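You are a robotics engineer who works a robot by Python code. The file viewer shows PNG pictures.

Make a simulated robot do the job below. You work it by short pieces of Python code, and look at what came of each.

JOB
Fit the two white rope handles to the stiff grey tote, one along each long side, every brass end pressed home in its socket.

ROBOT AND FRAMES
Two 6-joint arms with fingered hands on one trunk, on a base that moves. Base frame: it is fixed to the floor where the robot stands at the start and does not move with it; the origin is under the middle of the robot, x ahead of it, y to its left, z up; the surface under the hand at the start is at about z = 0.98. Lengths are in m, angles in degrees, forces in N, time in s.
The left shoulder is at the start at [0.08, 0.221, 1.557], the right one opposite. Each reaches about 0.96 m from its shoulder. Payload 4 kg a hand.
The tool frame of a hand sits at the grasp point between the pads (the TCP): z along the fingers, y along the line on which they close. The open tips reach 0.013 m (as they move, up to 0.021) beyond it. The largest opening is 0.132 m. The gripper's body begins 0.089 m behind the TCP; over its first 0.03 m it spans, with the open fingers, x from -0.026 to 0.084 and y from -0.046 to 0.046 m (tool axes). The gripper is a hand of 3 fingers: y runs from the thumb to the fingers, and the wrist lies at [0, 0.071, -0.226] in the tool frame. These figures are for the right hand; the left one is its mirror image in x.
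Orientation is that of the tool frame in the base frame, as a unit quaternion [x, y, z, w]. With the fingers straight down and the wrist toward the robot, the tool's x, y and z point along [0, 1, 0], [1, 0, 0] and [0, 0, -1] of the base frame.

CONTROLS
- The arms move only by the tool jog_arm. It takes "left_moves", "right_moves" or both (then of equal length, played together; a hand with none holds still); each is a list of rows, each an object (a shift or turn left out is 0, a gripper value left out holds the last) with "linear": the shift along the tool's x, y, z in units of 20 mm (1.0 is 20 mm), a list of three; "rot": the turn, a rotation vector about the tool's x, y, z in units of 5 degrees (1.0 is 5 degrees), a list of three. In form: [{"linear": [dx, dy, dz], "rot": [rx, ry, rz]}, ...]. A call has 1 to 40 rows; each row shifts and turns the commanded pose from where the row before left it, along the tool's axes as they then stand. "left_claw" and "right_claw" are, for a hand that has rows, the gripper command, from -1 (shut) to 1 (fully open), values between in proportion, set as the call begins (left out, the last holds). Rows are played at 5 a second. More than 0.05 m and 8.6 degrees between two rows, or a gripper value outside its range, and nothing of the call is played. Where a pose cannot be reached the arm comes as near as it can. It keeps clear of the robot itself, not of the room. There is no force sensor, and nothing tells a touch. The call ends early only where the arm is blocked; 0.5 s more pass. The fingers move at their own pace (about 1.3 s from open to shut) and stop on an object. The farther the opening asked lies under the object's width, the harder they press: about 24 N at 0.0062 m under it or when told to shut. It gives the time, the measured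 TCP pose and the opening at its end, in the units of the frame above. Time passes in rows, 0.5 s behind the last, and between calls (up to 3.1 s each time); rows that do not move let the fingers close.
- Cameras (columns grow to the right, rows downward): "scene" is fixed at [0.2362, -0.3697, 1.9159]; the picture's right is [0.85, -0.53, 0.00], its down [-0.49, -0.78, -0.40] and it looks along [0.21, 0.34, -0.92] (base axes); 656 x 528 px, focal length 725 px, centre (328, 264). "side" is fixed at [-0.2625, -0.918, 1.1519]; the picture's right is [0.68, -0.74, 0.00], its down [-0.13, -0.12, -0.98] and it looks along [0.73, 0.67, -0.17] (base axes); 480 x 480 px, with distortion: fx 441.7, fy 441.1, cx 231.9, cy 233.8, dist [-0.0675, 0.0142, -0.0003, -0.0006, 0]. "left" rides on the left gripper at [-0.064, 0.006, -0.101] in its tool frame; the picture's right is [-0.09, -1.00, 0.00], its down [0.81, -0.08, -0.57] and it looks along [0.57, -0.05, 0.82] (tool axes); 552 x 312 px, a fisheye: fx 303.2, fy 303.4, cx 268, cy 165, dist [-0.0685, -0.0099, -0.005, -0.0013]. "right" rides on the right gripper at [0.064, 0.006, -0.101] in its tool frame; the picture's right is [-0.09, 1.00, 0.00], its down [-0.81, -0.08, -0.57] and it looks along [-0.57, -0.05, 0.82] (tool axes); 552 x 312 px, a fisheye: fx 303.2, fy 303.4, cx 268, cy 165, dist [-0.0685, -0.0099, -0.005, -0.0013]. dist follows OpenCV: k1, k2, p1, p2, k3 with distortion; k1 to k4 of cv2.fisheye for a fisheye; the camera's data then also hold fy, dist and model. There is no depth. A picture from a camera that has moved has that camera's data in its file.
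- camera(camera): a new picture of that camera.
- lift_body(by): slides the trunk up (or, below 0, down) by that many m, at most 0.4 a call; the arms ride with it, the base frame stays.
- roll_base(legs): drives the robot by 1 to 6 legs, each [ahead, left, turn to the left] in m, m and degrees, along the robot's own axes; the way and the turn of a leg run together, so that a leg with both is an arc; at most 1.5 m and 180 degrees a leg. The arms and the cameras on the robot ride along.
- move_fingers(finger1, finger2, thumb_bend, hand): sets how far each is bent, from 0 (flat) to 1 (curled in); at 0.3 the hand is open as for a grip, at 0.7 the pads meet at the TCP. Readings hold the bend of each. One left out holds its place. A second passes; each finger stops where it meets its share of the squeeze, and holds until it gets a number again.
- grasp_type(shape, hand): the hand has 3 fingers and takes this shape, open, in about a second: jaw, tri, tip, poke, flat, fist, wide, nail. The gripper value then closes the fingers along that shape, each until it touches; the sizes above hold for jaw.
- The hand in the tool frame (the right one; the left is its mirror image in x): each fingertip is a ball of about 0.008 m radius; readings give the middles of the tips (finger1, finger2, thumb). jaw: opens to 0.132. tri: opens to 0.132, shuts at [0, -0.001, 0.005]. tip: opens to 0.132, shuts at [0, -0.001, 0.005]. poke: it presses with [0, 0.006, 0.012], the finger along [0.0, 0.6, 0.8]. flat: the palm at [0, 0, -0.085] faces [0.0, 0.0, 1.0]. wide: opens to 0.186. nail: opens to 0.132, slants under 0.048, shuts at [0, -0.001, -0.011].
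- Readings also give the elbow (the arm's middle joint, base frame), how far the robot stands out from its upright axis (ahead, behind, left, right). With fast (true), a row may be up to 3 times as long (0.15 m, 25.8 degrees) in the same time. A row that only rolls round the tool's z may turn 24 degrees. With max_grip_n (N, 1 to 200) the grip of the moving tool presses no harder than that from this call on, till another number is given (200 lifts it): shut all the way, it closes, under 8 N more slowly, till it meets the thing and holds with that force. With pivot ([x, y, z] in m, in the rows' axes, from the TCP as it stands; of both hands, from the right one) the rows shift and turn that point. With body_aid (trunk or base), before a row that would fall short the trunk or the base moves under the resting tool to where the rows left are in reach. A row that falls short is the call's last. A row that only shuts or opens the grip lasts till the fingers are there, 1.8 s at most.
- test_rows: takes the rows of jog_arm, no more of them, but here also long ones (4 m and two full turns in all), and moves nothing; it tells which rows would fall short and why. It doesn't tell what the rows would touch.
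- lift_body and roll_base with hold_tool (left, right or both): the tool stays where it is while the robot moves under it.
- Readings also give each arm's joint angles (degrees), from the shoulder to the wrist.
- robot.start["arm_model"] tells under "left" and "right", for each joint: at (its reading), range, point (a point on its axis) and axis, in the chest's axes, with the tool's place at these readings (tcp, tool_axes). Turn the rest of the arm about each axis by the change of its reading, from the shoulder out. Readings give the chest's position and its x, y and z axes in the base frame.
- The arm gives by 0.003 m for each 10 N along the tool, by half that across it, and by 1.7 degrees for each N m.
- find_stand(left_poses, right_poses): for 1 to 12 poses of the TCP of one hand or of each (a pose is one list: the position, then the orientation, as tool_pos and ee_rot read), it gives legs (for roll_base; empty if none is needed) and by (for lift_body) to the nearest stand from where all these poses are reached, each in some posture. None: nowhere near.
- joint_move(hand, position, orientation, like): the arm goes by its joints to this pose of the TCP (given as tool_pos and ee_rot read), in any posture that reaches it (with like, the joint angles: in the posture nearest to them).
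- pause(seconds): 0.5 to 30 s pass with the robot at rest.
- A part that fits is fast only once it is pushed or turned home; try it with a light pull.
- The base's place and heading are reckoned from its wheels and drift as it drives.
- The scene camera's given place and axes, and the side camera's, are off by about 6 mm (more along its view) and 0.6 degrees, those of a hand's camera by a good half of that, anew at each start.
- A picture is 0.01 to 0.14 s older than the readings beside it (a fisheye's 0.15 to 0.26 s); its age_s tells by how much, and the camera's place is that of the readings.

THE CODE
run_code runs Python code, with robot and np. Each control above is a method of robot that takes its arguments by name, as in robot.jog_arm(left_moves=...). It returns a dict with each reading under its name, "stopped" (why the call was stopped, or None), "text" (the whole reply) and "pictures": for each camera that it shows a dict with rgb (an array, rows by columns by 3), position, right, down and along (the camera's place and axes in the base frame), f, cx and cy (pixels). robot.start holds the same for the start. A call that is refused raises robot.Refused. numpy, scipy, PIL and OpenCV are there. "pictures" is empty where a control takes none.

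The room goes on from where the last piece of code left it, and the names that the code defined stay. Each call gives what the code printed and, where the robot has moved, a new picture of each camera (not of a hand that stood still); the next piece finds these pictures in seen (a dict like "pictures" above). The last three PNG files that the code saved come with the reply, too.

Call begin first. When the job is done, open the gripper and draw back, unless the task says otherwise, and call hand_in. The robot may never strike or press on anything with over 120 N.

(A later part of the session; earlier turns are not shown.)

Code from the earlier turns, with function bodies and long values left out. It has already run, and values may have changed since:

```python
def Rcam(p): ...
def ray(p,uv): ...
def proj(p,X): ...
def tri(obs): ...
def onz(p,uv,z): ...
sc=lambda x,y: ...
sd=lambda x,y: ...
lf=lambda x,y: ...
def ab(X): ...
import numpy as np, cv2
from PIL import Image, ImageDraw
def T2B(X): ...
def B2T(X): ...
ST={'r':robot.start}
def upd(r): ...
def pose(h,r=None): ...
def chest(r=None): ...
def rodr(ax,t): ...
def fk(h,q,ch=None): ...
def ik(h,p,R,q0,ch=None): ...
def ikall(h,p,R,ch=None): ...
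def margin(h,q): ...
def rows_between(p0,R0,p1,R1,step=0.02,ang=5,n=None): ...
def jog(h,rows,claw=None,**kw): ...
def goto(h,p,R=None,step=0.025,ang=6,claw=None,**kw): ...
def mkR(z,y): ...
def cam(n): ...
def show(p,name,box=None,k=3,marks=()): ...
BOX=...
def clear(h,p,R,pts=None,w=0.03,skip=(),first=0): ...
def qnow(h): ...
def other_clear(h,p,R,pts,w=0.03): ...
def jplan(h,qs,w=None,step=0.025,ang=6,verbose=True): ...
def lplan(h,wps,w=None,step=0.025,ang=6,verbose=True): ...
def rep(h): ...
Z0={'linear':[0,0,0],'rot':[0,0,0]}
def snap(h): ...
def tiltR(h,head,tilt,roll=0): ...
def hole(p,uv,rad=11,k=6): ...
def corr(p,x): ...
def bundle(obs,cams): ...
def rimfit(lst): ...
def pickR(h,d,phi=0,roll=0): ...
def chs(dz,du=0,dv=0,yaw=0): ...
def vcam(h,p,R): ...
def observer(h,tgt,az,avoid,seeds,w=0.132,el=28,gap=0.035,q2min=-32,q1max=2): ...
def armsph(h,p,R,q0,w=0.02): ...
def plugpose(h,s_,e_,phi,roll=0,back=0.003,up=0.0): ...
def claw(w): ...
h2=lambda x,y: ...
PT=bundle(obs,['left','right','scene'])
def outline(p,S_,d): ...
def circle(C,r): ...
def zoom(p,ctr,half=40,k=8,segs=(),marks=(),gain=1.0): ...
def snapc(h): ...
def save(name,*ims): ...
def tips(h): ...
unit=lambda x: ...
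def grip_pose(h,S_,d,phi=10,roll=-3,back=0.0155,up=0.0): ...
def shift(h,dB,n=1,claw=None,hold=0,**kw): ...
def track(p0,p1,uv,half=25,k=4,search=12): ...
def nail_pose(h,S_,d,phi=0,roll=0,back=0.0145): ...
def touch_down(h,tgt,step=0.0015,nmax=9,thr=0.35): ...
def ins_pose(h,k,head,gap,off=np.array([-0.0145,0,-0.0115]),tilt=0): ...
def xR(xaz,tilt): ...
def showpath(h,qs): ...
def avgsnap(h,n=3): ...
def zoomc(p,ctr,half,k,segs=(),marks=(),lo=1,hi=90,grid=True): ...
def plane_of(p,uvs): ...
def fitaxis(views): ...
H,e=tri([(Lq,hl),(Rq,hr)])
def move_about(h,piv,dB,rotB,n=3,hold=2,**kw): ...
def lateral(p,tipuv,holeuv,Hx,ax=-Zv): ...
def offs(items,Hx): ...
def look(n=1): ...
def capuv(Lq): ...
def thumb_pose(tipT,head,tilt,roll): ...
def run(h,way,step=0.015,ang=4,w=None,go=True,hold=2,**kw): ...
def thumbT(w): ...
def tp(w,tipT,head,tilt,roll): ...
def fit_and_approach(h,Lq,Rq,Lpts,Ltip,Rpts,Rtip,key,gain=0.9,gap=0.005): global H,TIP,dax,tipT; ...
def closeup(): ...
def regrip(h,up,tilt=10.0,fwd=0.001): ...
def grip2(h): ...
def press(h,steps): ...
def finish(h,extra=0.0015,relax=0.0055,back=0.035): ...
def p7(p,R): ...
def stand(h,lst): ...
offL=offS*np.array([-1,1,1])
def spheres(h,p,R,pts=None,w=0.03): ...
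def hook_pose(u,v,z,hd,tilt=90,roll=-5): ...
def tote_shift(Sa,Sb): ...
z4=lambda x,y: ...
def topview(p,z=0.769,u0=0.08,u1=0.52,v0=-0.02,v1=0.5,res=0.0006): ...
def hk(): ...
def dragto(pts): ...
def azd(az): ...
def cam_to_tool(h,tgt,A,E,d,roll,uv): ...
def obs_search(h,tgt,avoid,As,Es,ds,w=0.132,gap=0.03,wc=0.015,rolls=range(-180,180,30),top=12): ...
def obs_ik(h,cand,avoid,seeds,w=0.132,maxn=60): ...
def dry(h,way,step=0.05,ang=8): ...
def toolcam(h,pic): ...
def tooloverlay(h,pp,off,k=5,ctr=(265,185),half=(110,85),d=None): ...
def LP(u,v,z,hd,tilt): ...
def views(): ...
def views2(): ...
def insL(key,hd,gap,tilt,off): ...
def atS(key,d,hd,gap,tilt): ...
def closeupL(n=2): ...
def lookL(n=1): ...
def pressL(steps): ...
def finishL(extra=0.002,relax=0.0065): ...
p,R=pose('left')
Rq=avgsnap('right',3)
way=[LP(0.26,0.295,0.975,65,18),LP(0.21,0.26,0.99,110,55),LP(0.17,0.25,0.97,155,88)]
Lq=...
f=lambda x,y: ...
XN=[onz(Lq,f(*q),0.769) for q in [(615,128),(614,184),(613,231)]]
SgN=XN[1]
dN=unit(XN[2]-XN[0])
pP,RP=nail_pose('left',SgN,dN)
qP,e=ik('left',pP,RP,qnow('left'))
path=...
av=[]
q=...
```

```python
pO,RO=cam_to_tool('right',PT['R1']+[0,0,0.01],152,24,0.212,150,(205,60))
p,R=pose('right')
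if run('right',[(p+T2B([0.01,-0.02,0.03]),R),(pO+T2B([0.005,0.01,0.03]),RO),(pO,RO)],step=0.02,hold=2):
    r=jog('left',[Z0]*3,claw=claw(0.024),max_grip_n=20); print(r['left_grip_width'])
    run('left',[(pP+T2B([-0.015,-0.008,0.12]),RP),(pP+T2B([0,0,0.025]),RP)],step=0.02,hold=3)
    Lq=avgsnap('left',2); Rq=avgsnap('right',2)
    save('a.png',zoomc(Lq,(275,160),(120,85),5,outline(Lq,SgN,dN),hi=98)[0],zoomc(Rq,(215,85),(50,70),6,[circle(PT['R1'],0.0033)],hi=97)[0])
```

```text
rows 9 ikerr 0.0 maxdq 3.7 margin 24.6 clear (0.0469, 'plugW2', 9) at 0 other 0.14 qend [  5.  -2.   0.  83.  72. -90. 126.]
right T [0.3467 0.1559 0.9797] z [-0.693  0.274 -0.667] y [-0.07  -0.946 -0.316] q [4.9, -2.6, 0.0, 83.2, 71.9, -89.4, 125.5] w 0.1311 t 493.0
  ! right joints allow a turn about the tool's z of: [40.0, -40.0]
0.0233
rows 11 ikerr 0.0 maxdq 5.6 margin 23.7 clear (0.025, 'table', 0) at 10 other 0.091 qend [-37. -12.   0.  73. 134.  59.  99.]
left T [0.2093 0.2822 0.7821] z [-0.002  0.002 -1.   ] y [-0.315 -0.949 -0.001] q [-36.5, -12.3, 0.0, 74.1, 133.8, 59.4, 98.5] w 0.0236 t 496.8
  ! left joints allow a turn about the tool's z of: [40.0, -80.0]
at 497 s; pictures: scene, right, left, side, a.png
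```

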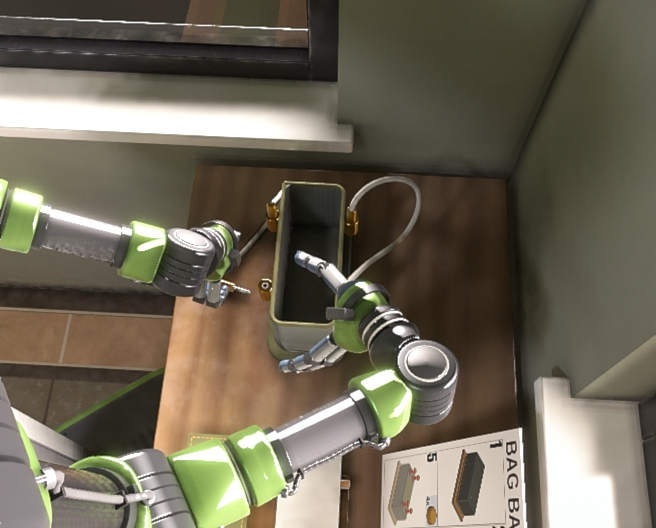

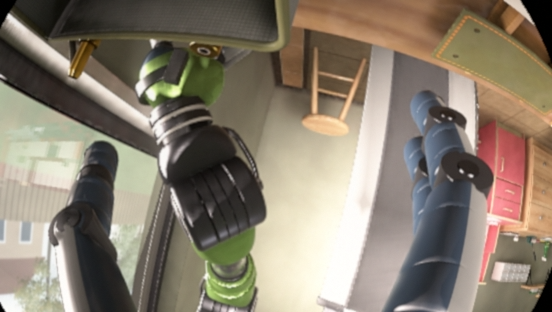

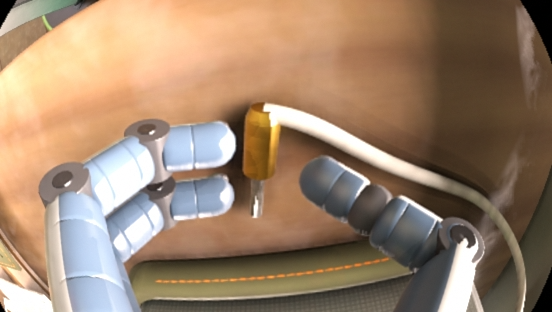

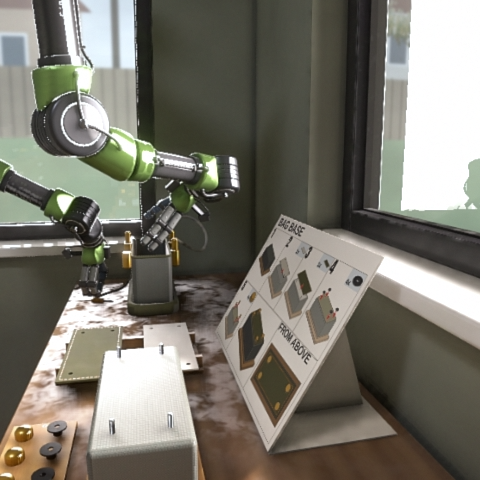

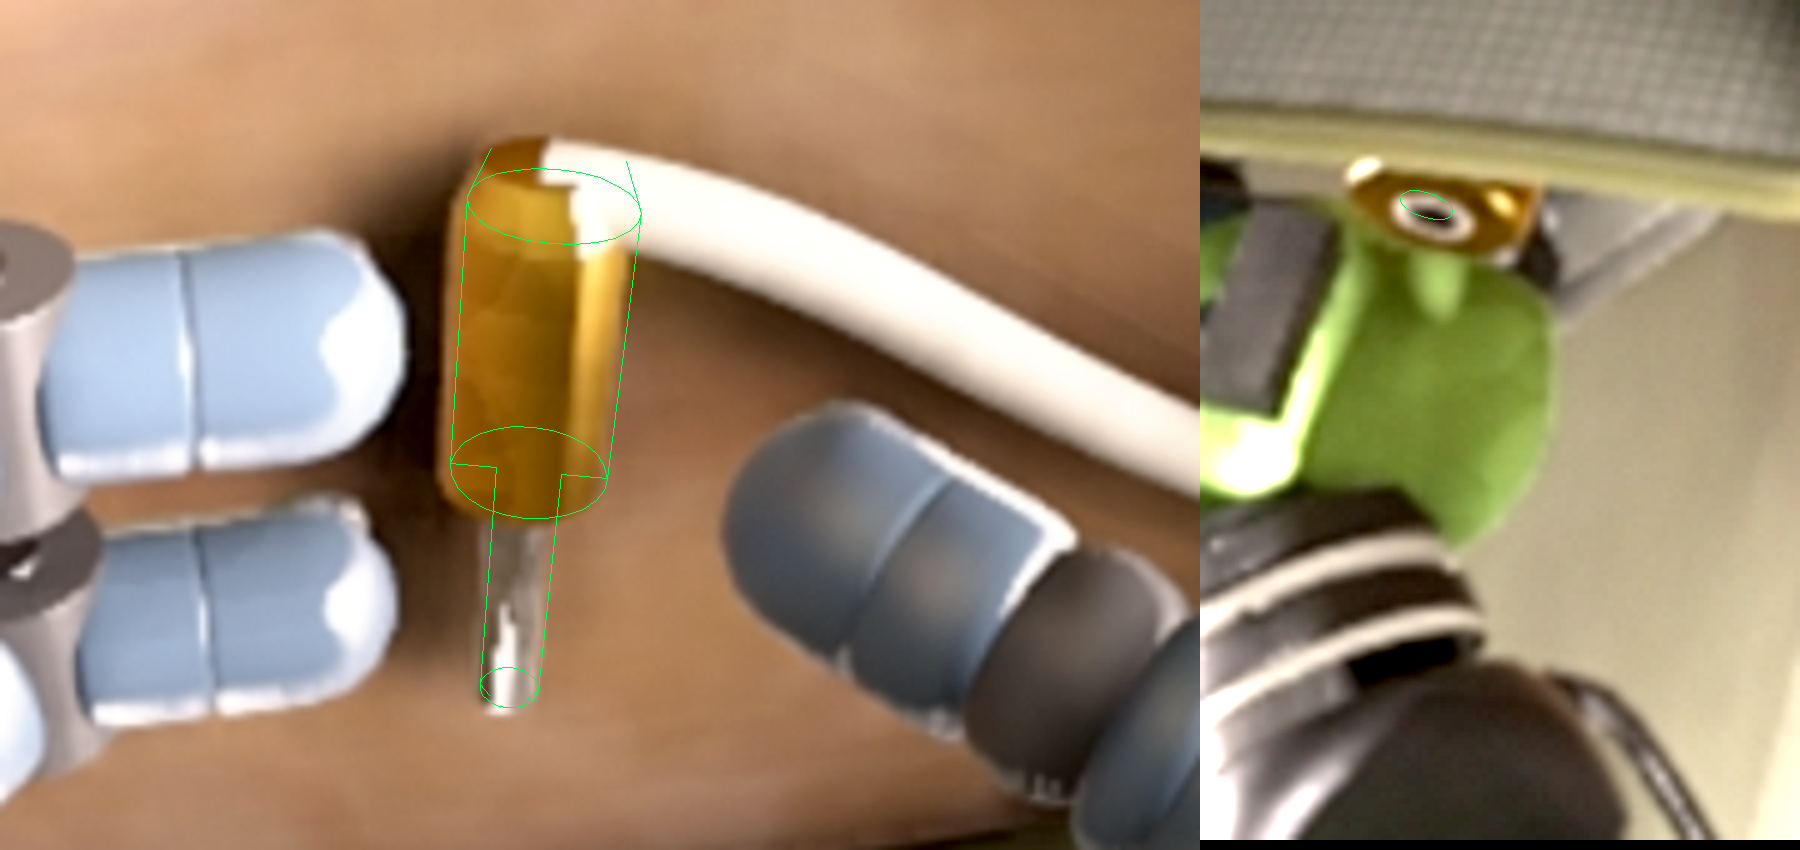

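```python
SgN=SgN+dN*0.0012+RP[:,1]*0.0008
pP,RP=nail_pose('left',SgN,dN)
run('left',[(pP+T2B([0,0,0.006]),RP)],step=0.007,hold=3)
pp=avgsnap('left',2); save('a.png',tooloverlay('left',pp,[0.0145,0.0015,-0.0055],k=5,ctr=(285,175),half=(130,85))[0])
```

```text
rows 3 ikerr 0.0 maxdq 3.2 margin 30.9 clear (0.006, 'table', 0) at 2 other 0.09 qend [-37.  -9.   0.  67. 132.  57. 102.]
left T [0.2108 0.281  0.7647] z [-0.002  0.002 -1.   ] y [-0.315 -0.949 -0.001] q [-37.1, -10.3, 0.0, 68.6, 132.3, 57.4, 102.0] w 0.0236 t 498.1
  ! left joints allow a turn about the tool's z of: [40.0, -80.0]
at 498 s; pictures: scene, left, side, a.png
```

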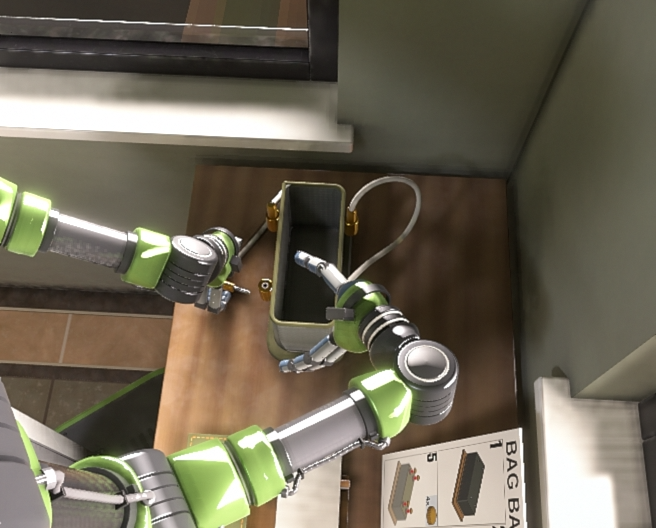

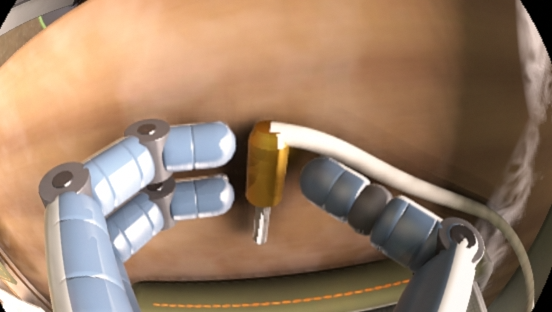

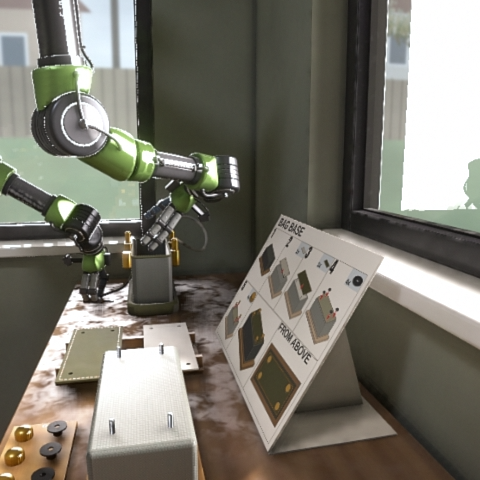

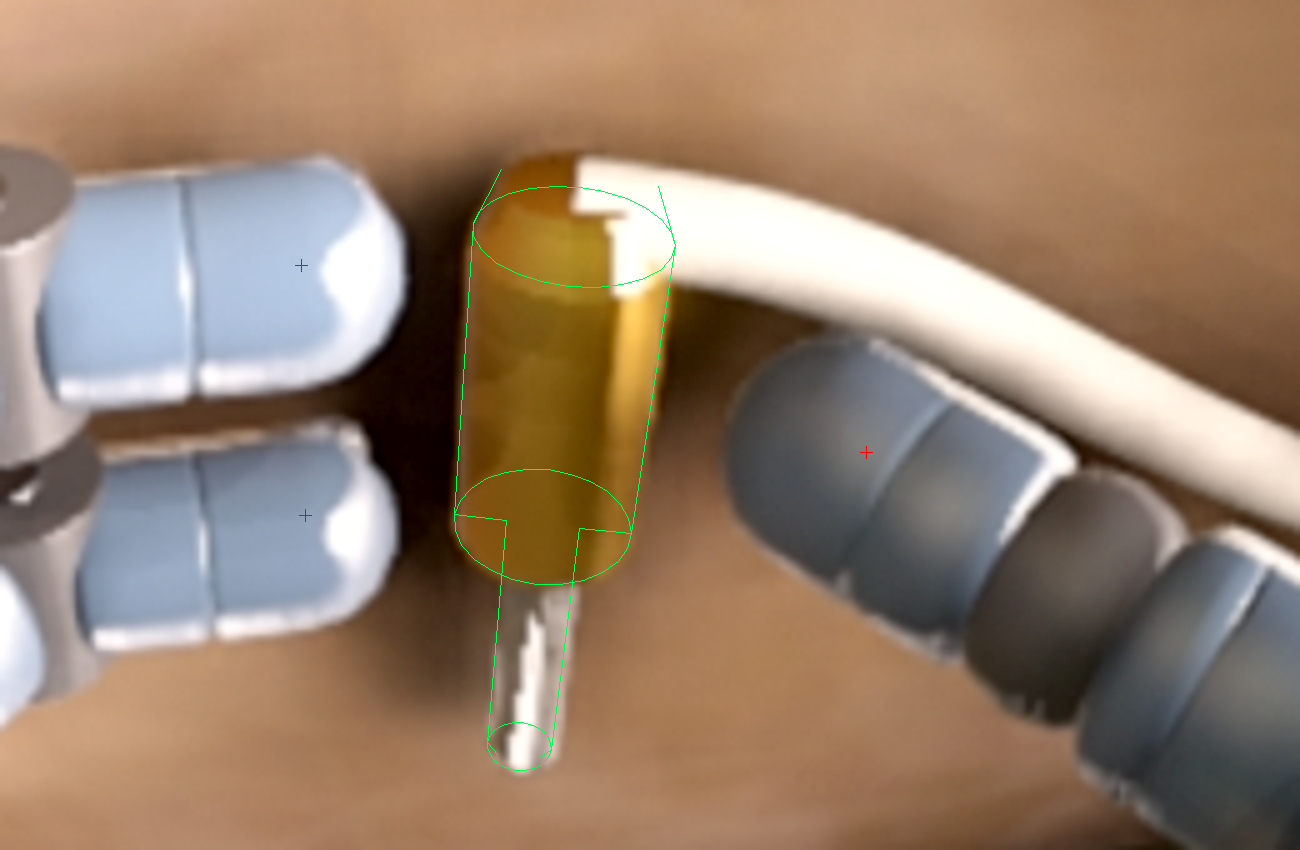

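```python
shift('left',dN*0.0006+np.array([0,0,-0.0015]),1,hold=2)
pp=touch_down('left',SgN-dN*0.004,nmax=5)
pp=avgsnap('left',2); save('a.png',tooloverlay('left',pp,[0.0145,0.0015,-0.011],k=5,ctr=(285,185),half=(130,85))[0])
```

```text
[0.2081 0.28   0.761 ] moved 1.24 [1.25 3.  ] 0.977 [[-0.0115, 0.0202, -0.0108], [0.0114, 0.0202, -0.0102], [0.0, -0.0213, -0.0121]] 0.0236
[0.2098 0.2802 0.7589] moved 1.63 [0. 4.] 0.986 [[-0.0115, 0.0202, -0.0108], [0.0114, 0.0202, -0.0102], [0.0, -0.0213, -0.0121]] 0.0236
[0.2105 0.2797 0.7575] moved 0.59 [1.  1.5] 0.986 [[-0.0115, 0.0202, -0.0108], [0.0114, 0.0202, -0.0102], [0.0, -0.0213, -0.0121]] 0.0236
[0.2095 0.2806 0.7586] moved 0.48 [-1.    1.25] 0.988 [[-0.0115, 0.0202, -0.0108], [0.0114, 0.0202, -0.0102], [0.0, -0.0213, -0.0121]] 0.0242
at 502 s; pictures: scene, left, side, a.png
```

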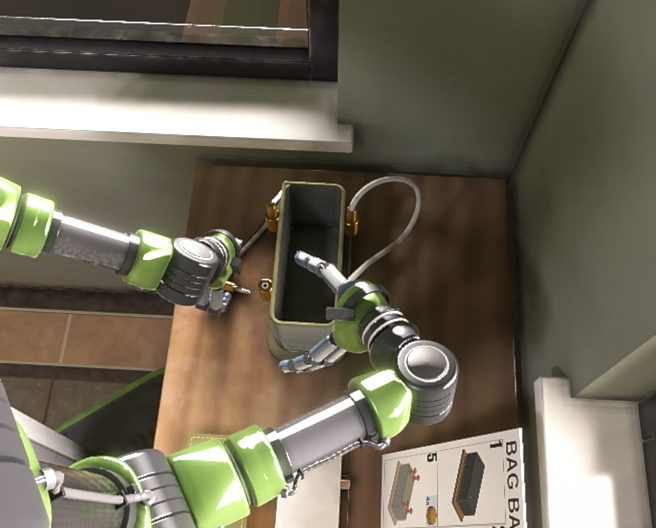

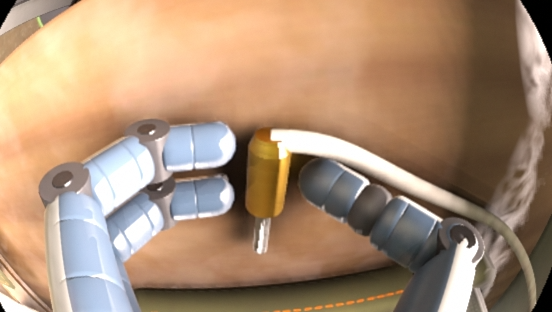

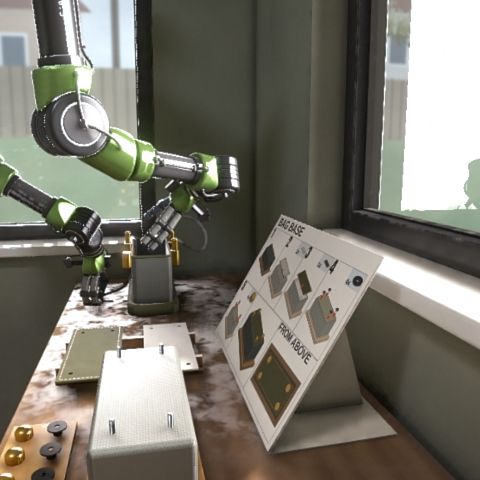

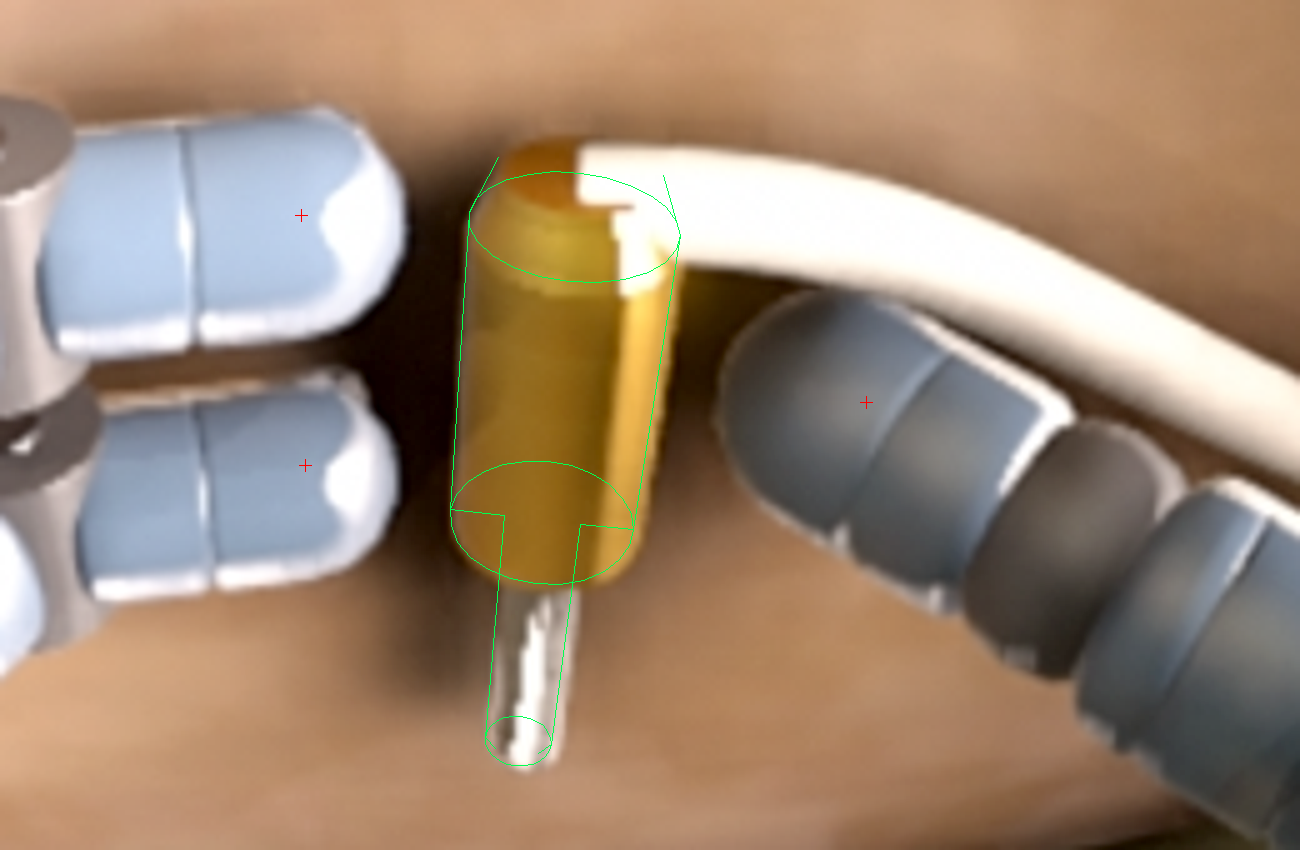

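```python
r=jog('left',[Z0]*5,claw=-1,max_grip_n=5); print(r['left_grip_width'],r['left_fingertips'])
pa=snapc('left'); z0=tooloverlay('left',pa,offL,k=4)
r=shift('left',[0,0,0.032],4,hold=1); print(r['left_grip_width'],r['left_fingertips']); rep('left')
pb=snapc('left'); z1=tooloverlay('left',pb,offL,k=4); save('a.png',z0[0],z1[0])
```

```text
0.011 [[-0.0131, 0.0126, -0.0111], [0.0125, 0.0133, -0.0112], [0.0004, -0.0147, -0.0121]]
0.0108 [[-0.0123, 0.0131, -0.01], [0.0125, 0.0133, -0.0112], [0.0004, -0.0147, -0.0121]]
left T [0.2093 0.2805 0.7879] z [-0.002 -0.    -1.   ] y [-0.315 -0.949  0.001] q [-37.1, -12.6, 0.0, 75.3, 134.3, 60.4, 98.2] w 0.0108 t 504.8
  ! left joints allow a turn about the tool's z of: [50.0, -80.0]
at 505 s; pictures: scene, left, side, a.png
```

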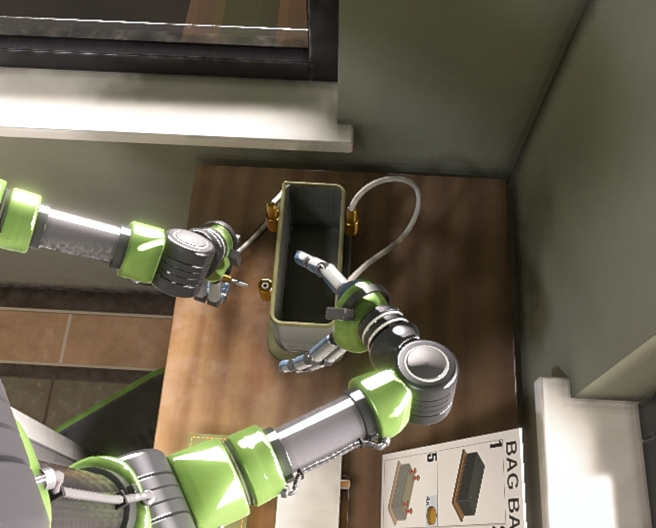

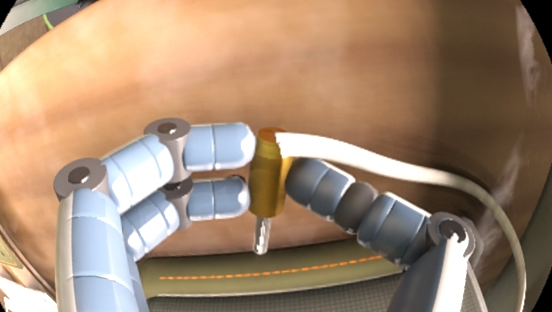

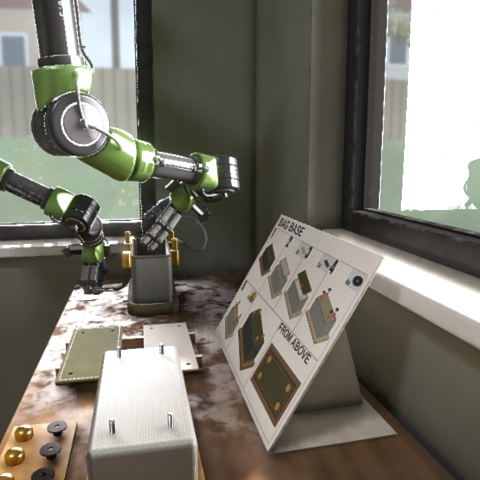

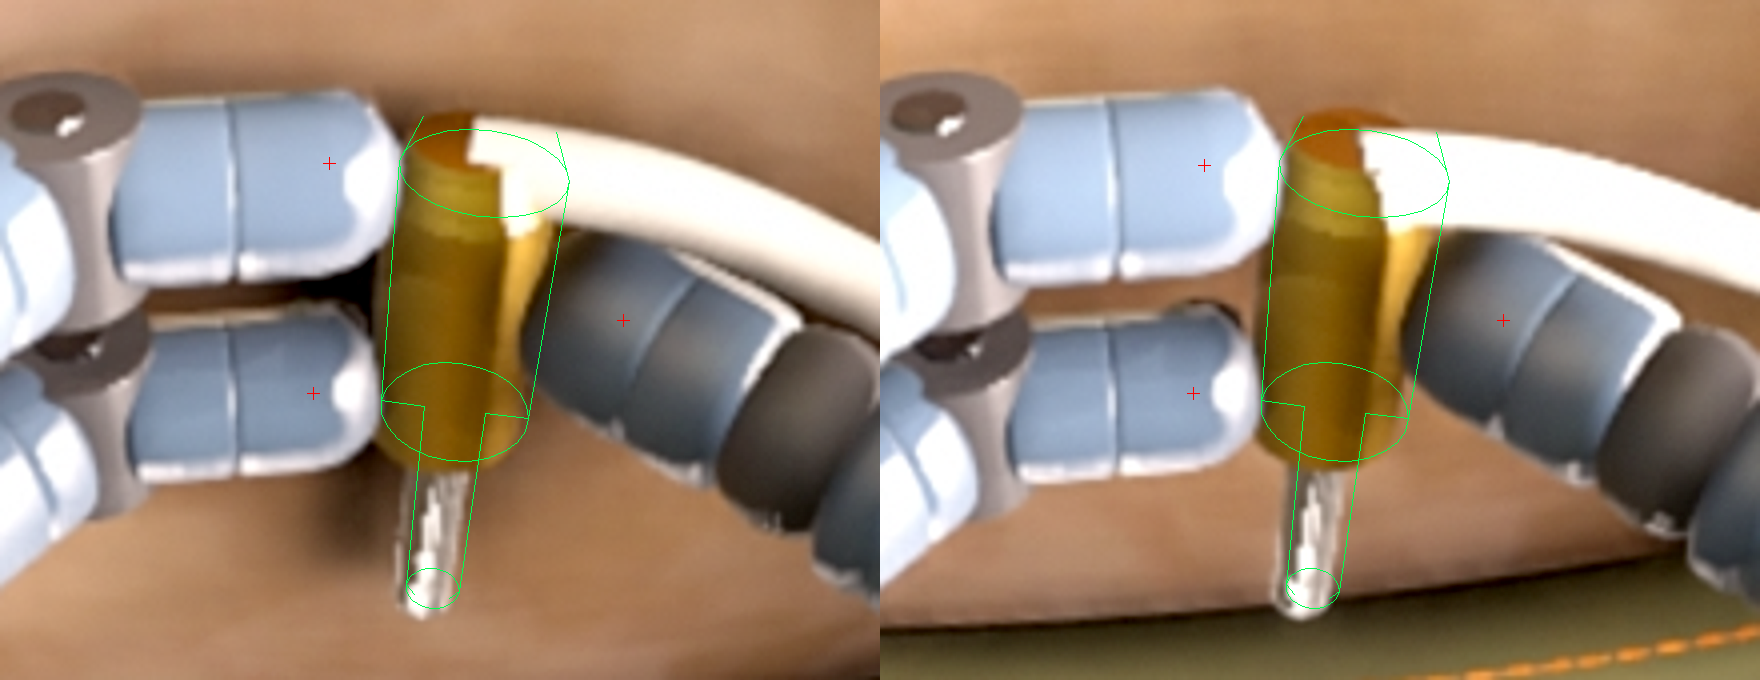

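```python
shift('left',[0,0,-0.031],5,hold=1)
r=jog('left',[Z0]*3,claw=claw(0.025),max_grip_n=20); print(r['left_grip_width'])
shift('left',np.array([0,0,-0.004]),2,hold=2); rep('left')
shift('left',[0,0,0.0018],1,hold=2)
pp=snapc('left'); z=tooloverlay('left',pp,[0.0145,0.0015,-0.011],k=4)
save('a.png',z[0]); print(ST['r']['left_fingertips'])
```

```text
0.026
left T [0.2105 0.2804 0.7578] z [ 0.001  0.008 -1.   ] y [-0.312 -0.95  -0.008] q [-37.3, -9.3, 0.0, 66.0, 131.1, 56.5, 103.8] w 0.026 t 508.9
  ! left joints allow a turn about the tool's z of: [40.0, -80.0]
[[-0.0119, 0.0215, -0.0112], [0.0119, 0.021, -0.0106], [0.0004, -0.0217, -0.0129]]
at 510 s; pictures: scene, left, side, a.png
```

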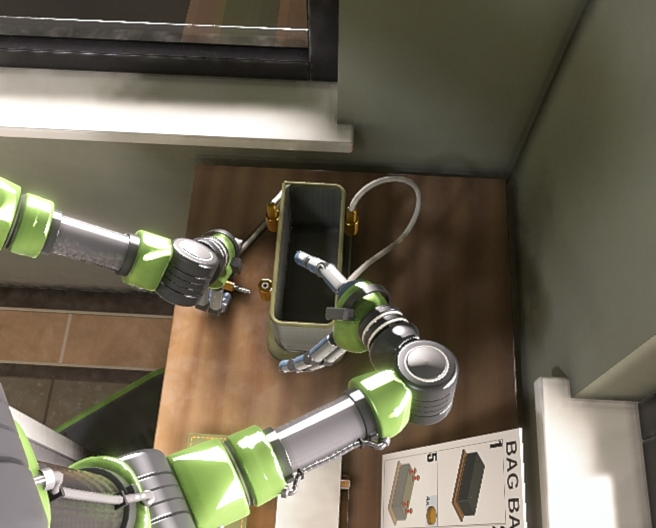

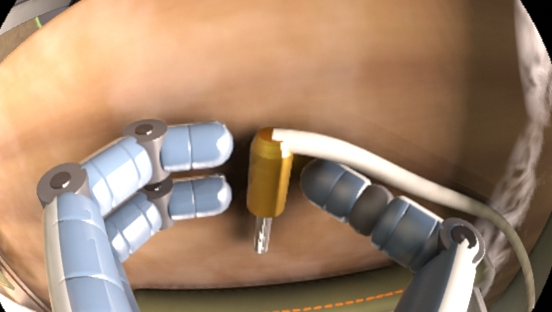

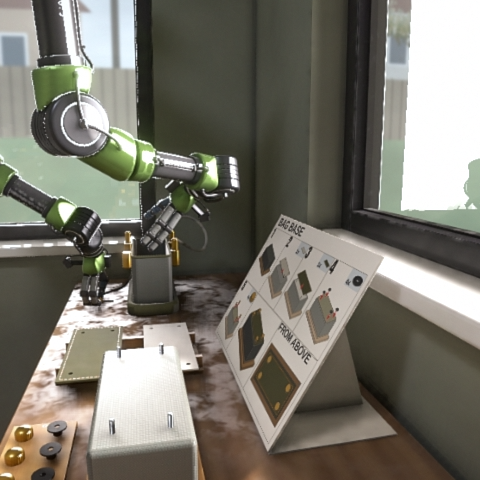

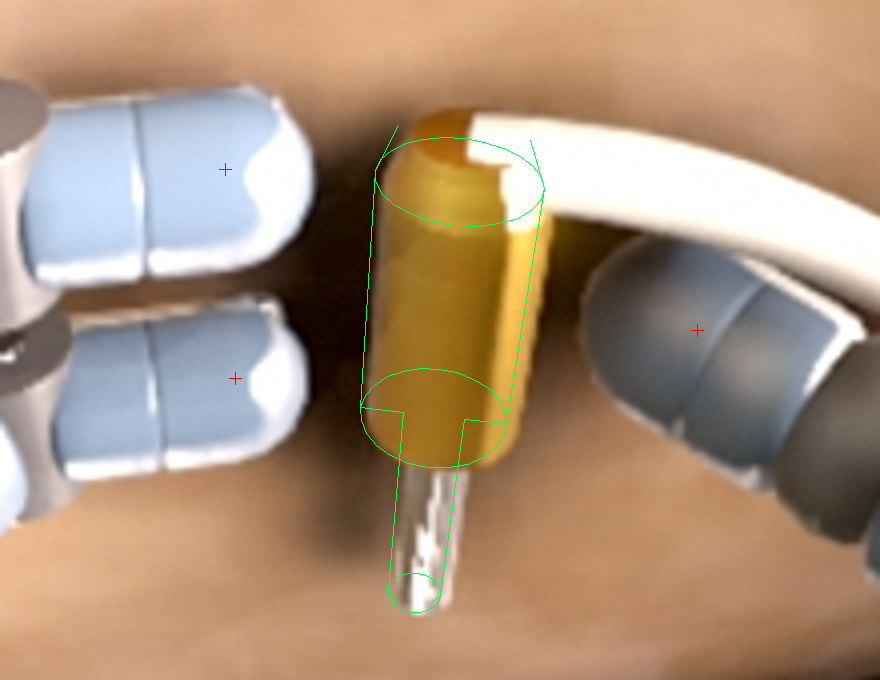

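```python
shift('left',[0,0,0.0035],1,hold=1); shift('left',dN*0.0013,1,hold=1); shift('left',[0,0,-0.0035],2,hold=2)
pp=snapc('left'); z=tooloverlay('left',pp,[0.0145,0.0015,-0.011],k=4,half=(70,85))
r=jog('left',[Z0]*5,claw=-1,max_grip_n=5); print(r['left_grip_width'],r['left_fingertips'])
r=shift('left',[0,0,0.032],4,hold=1); print(r['left_grip_width'],r['left_fingertips']); rep('left')
pb=snapc('left'); z1=tooloverlay('left',pb,offL,k=4); save('a.png',z[0],z1[0])
```

```text
0.0134 [[-0.0126, 0.0132, -0.0118], [0.0123, 0.0132, -0.0111], [0.0006, -0.0153, -0.0126]]
0.0131 [[-0.0126, 0.0132, -0.0118], [0.0123, 0.0132, -0.0111], [0.0006, -0.0153, -0.0126]]
left T [0.2106 0.2796 0.7874] z [-0.002  0.002 -1.   ] y [-0.314 -0.949 -0.001] q [-37.2, -12.5, 0.0, 75.2, 134.3, 60.6, 98.2] w 0.0131 t 515.7
  ! left joints allow a turn about the tool's z of: [50.0, -80.0]
at 516 s; pictures: scene, left, side, a.png
```

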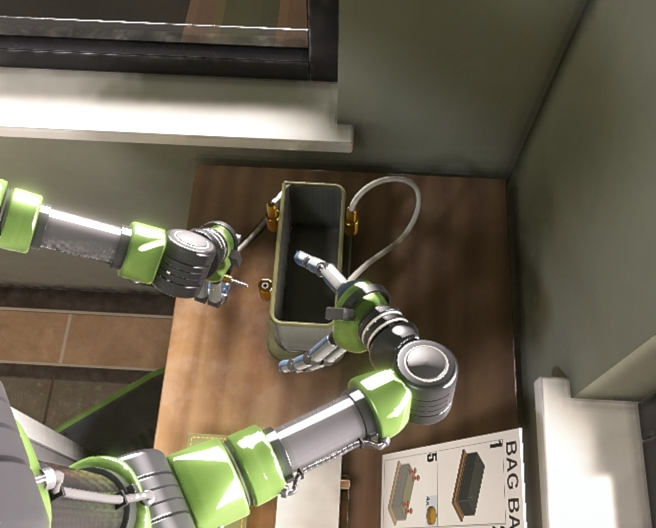

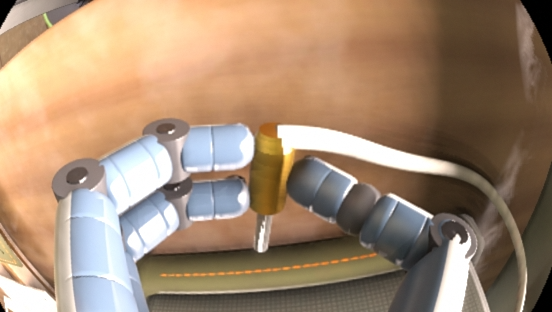

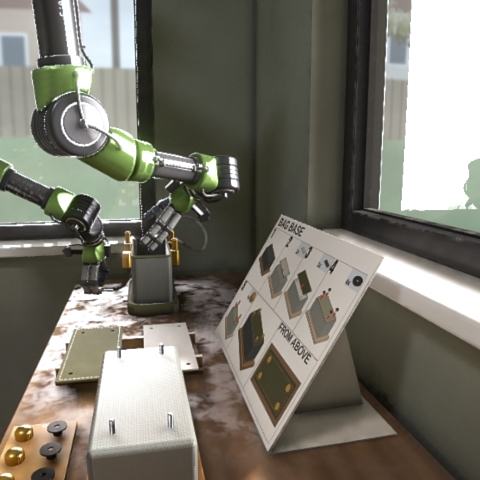

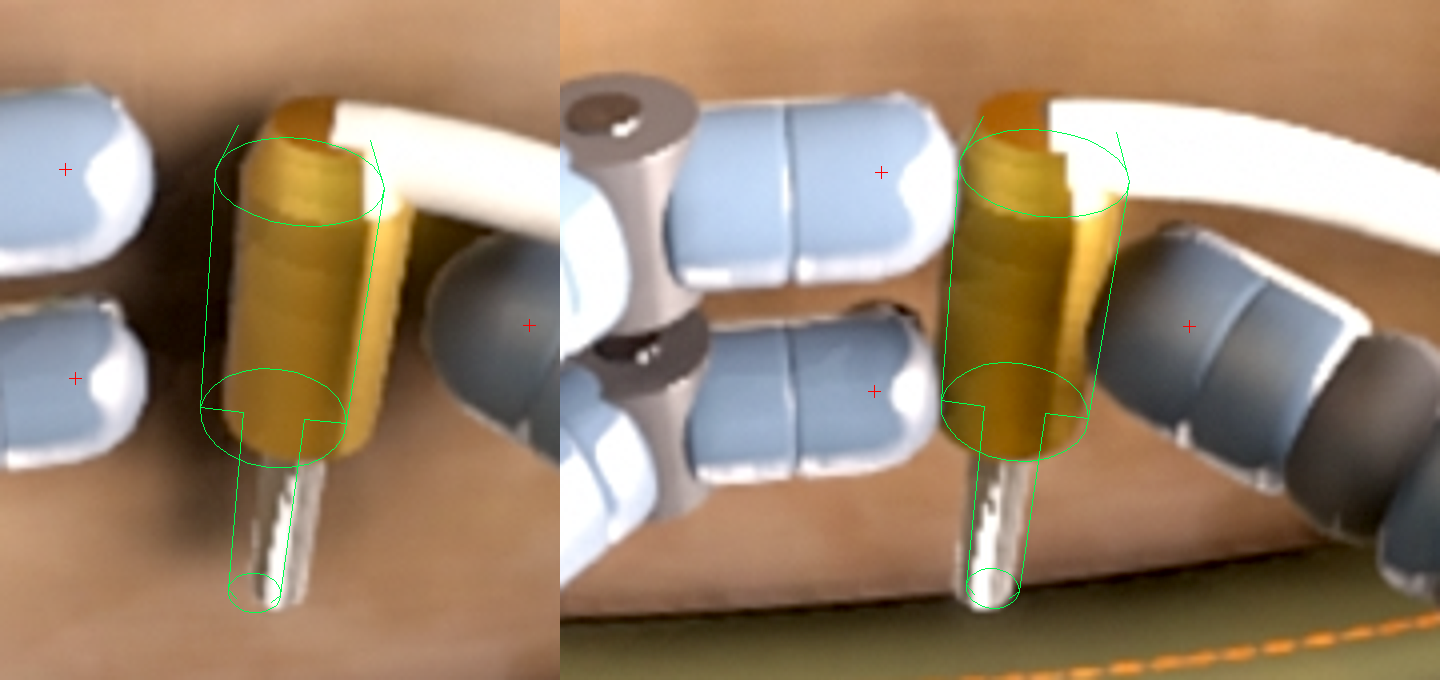

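```python
p,R=pose('left')
ok=run('left',[LP(0.205,0.275,0.87,150,88),LP(0.205,0.265,0.935,115,62),LP(0.232,0.255,0.972,85,28)],step=0.018,ang=5,hold=1)
save('a.png',views2())
```

```text
rows 24 ikerr 0.0 maxdq 4.5 margin 24.9 clear (0.037, 'plugR2', 10) at 7 other 0.042 qend [-73. -15.   0.  89. 109.  76.  31.]
left T [0.2318 0.2557 0.9708] z [ 0.073  0.877 -0.475] y [-0.997  0.083  0.001] q [-73.2, -15.2, 0.0, 89.8, 108.9, 76.7, 30.8] w 0.013 t 520.9
  ! left joints allow a turn about the tool's z of: [120.0, -70.0]
at 521 s; pictures: scene, left, side, a.png
```

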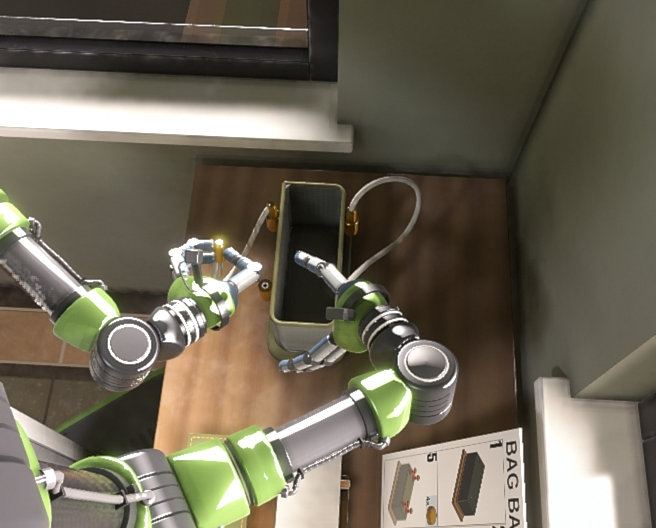

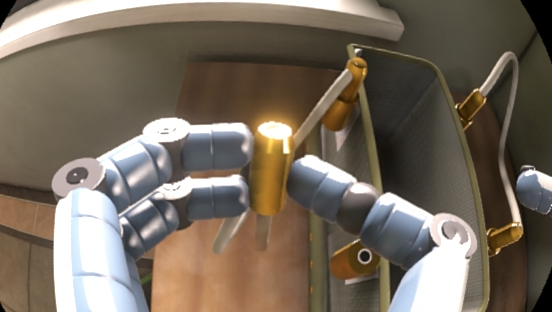

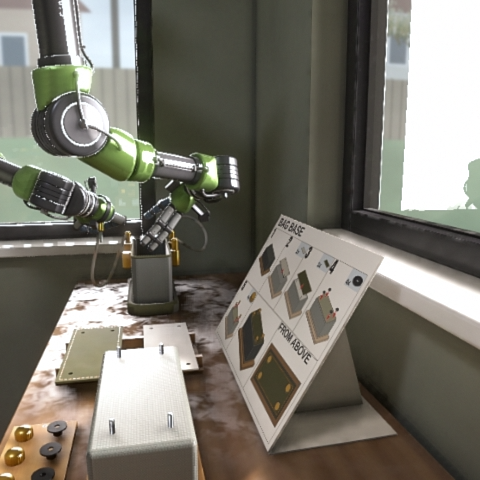

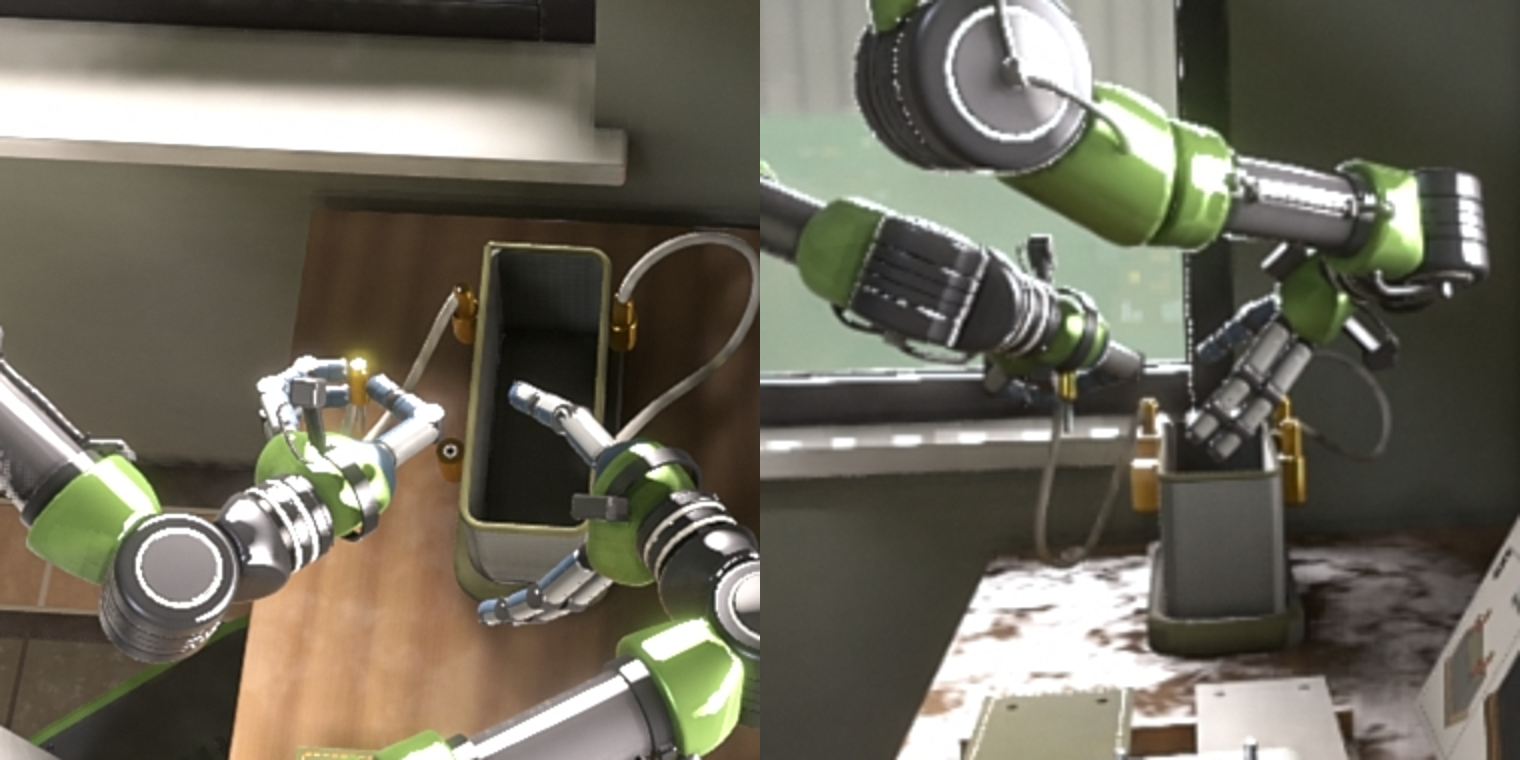

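```python
way=[atS('R1',(-0.028,0.032),72,0.047,15),atS('R1',(-0.004,0.028),65,0.046,8),atS('R1',(0,0.0),60,0.043,0)]
if run('left',way,step=0.008,ang=3,hold=2):
    Lq=avgsnap('left',2); Rq=avgsnap('right',2)
    zl=zoomc(Lq,(265,225),(50,70),7,[circle(PT['R1'],0.0033)],hi=95); zr=zoomc(Rq,PT['R1']+[0,0,0.025],(45,49),10,[circle(PT['R1'],0.0033)],hi=92); save('a.png',zl[0],zr[0]); save('b.png',views2())
```

```text
rows 15 ikerr 0.0 maxdq 3.1 margin 32.8 clear (0.0371, 'sR1', 0) at 14 other 0.023 qend [-74.  -8.   0.  61.  72.  67.  40.]
left T [0.2983 0.2326 0.9687] z [ 0.499  0.866 -0.001] y [-0.866  0.499 -0.003] q [-74.8, -8.4, 0.0, 62.2, 72.1, 67.5, 40.1] w 0.0131 t 524.6
  ! left joints allow a turn about the tool's z of: [150.0, -50.0]
at 525 s; pictures: scene, left, side, a.png, b.png
```

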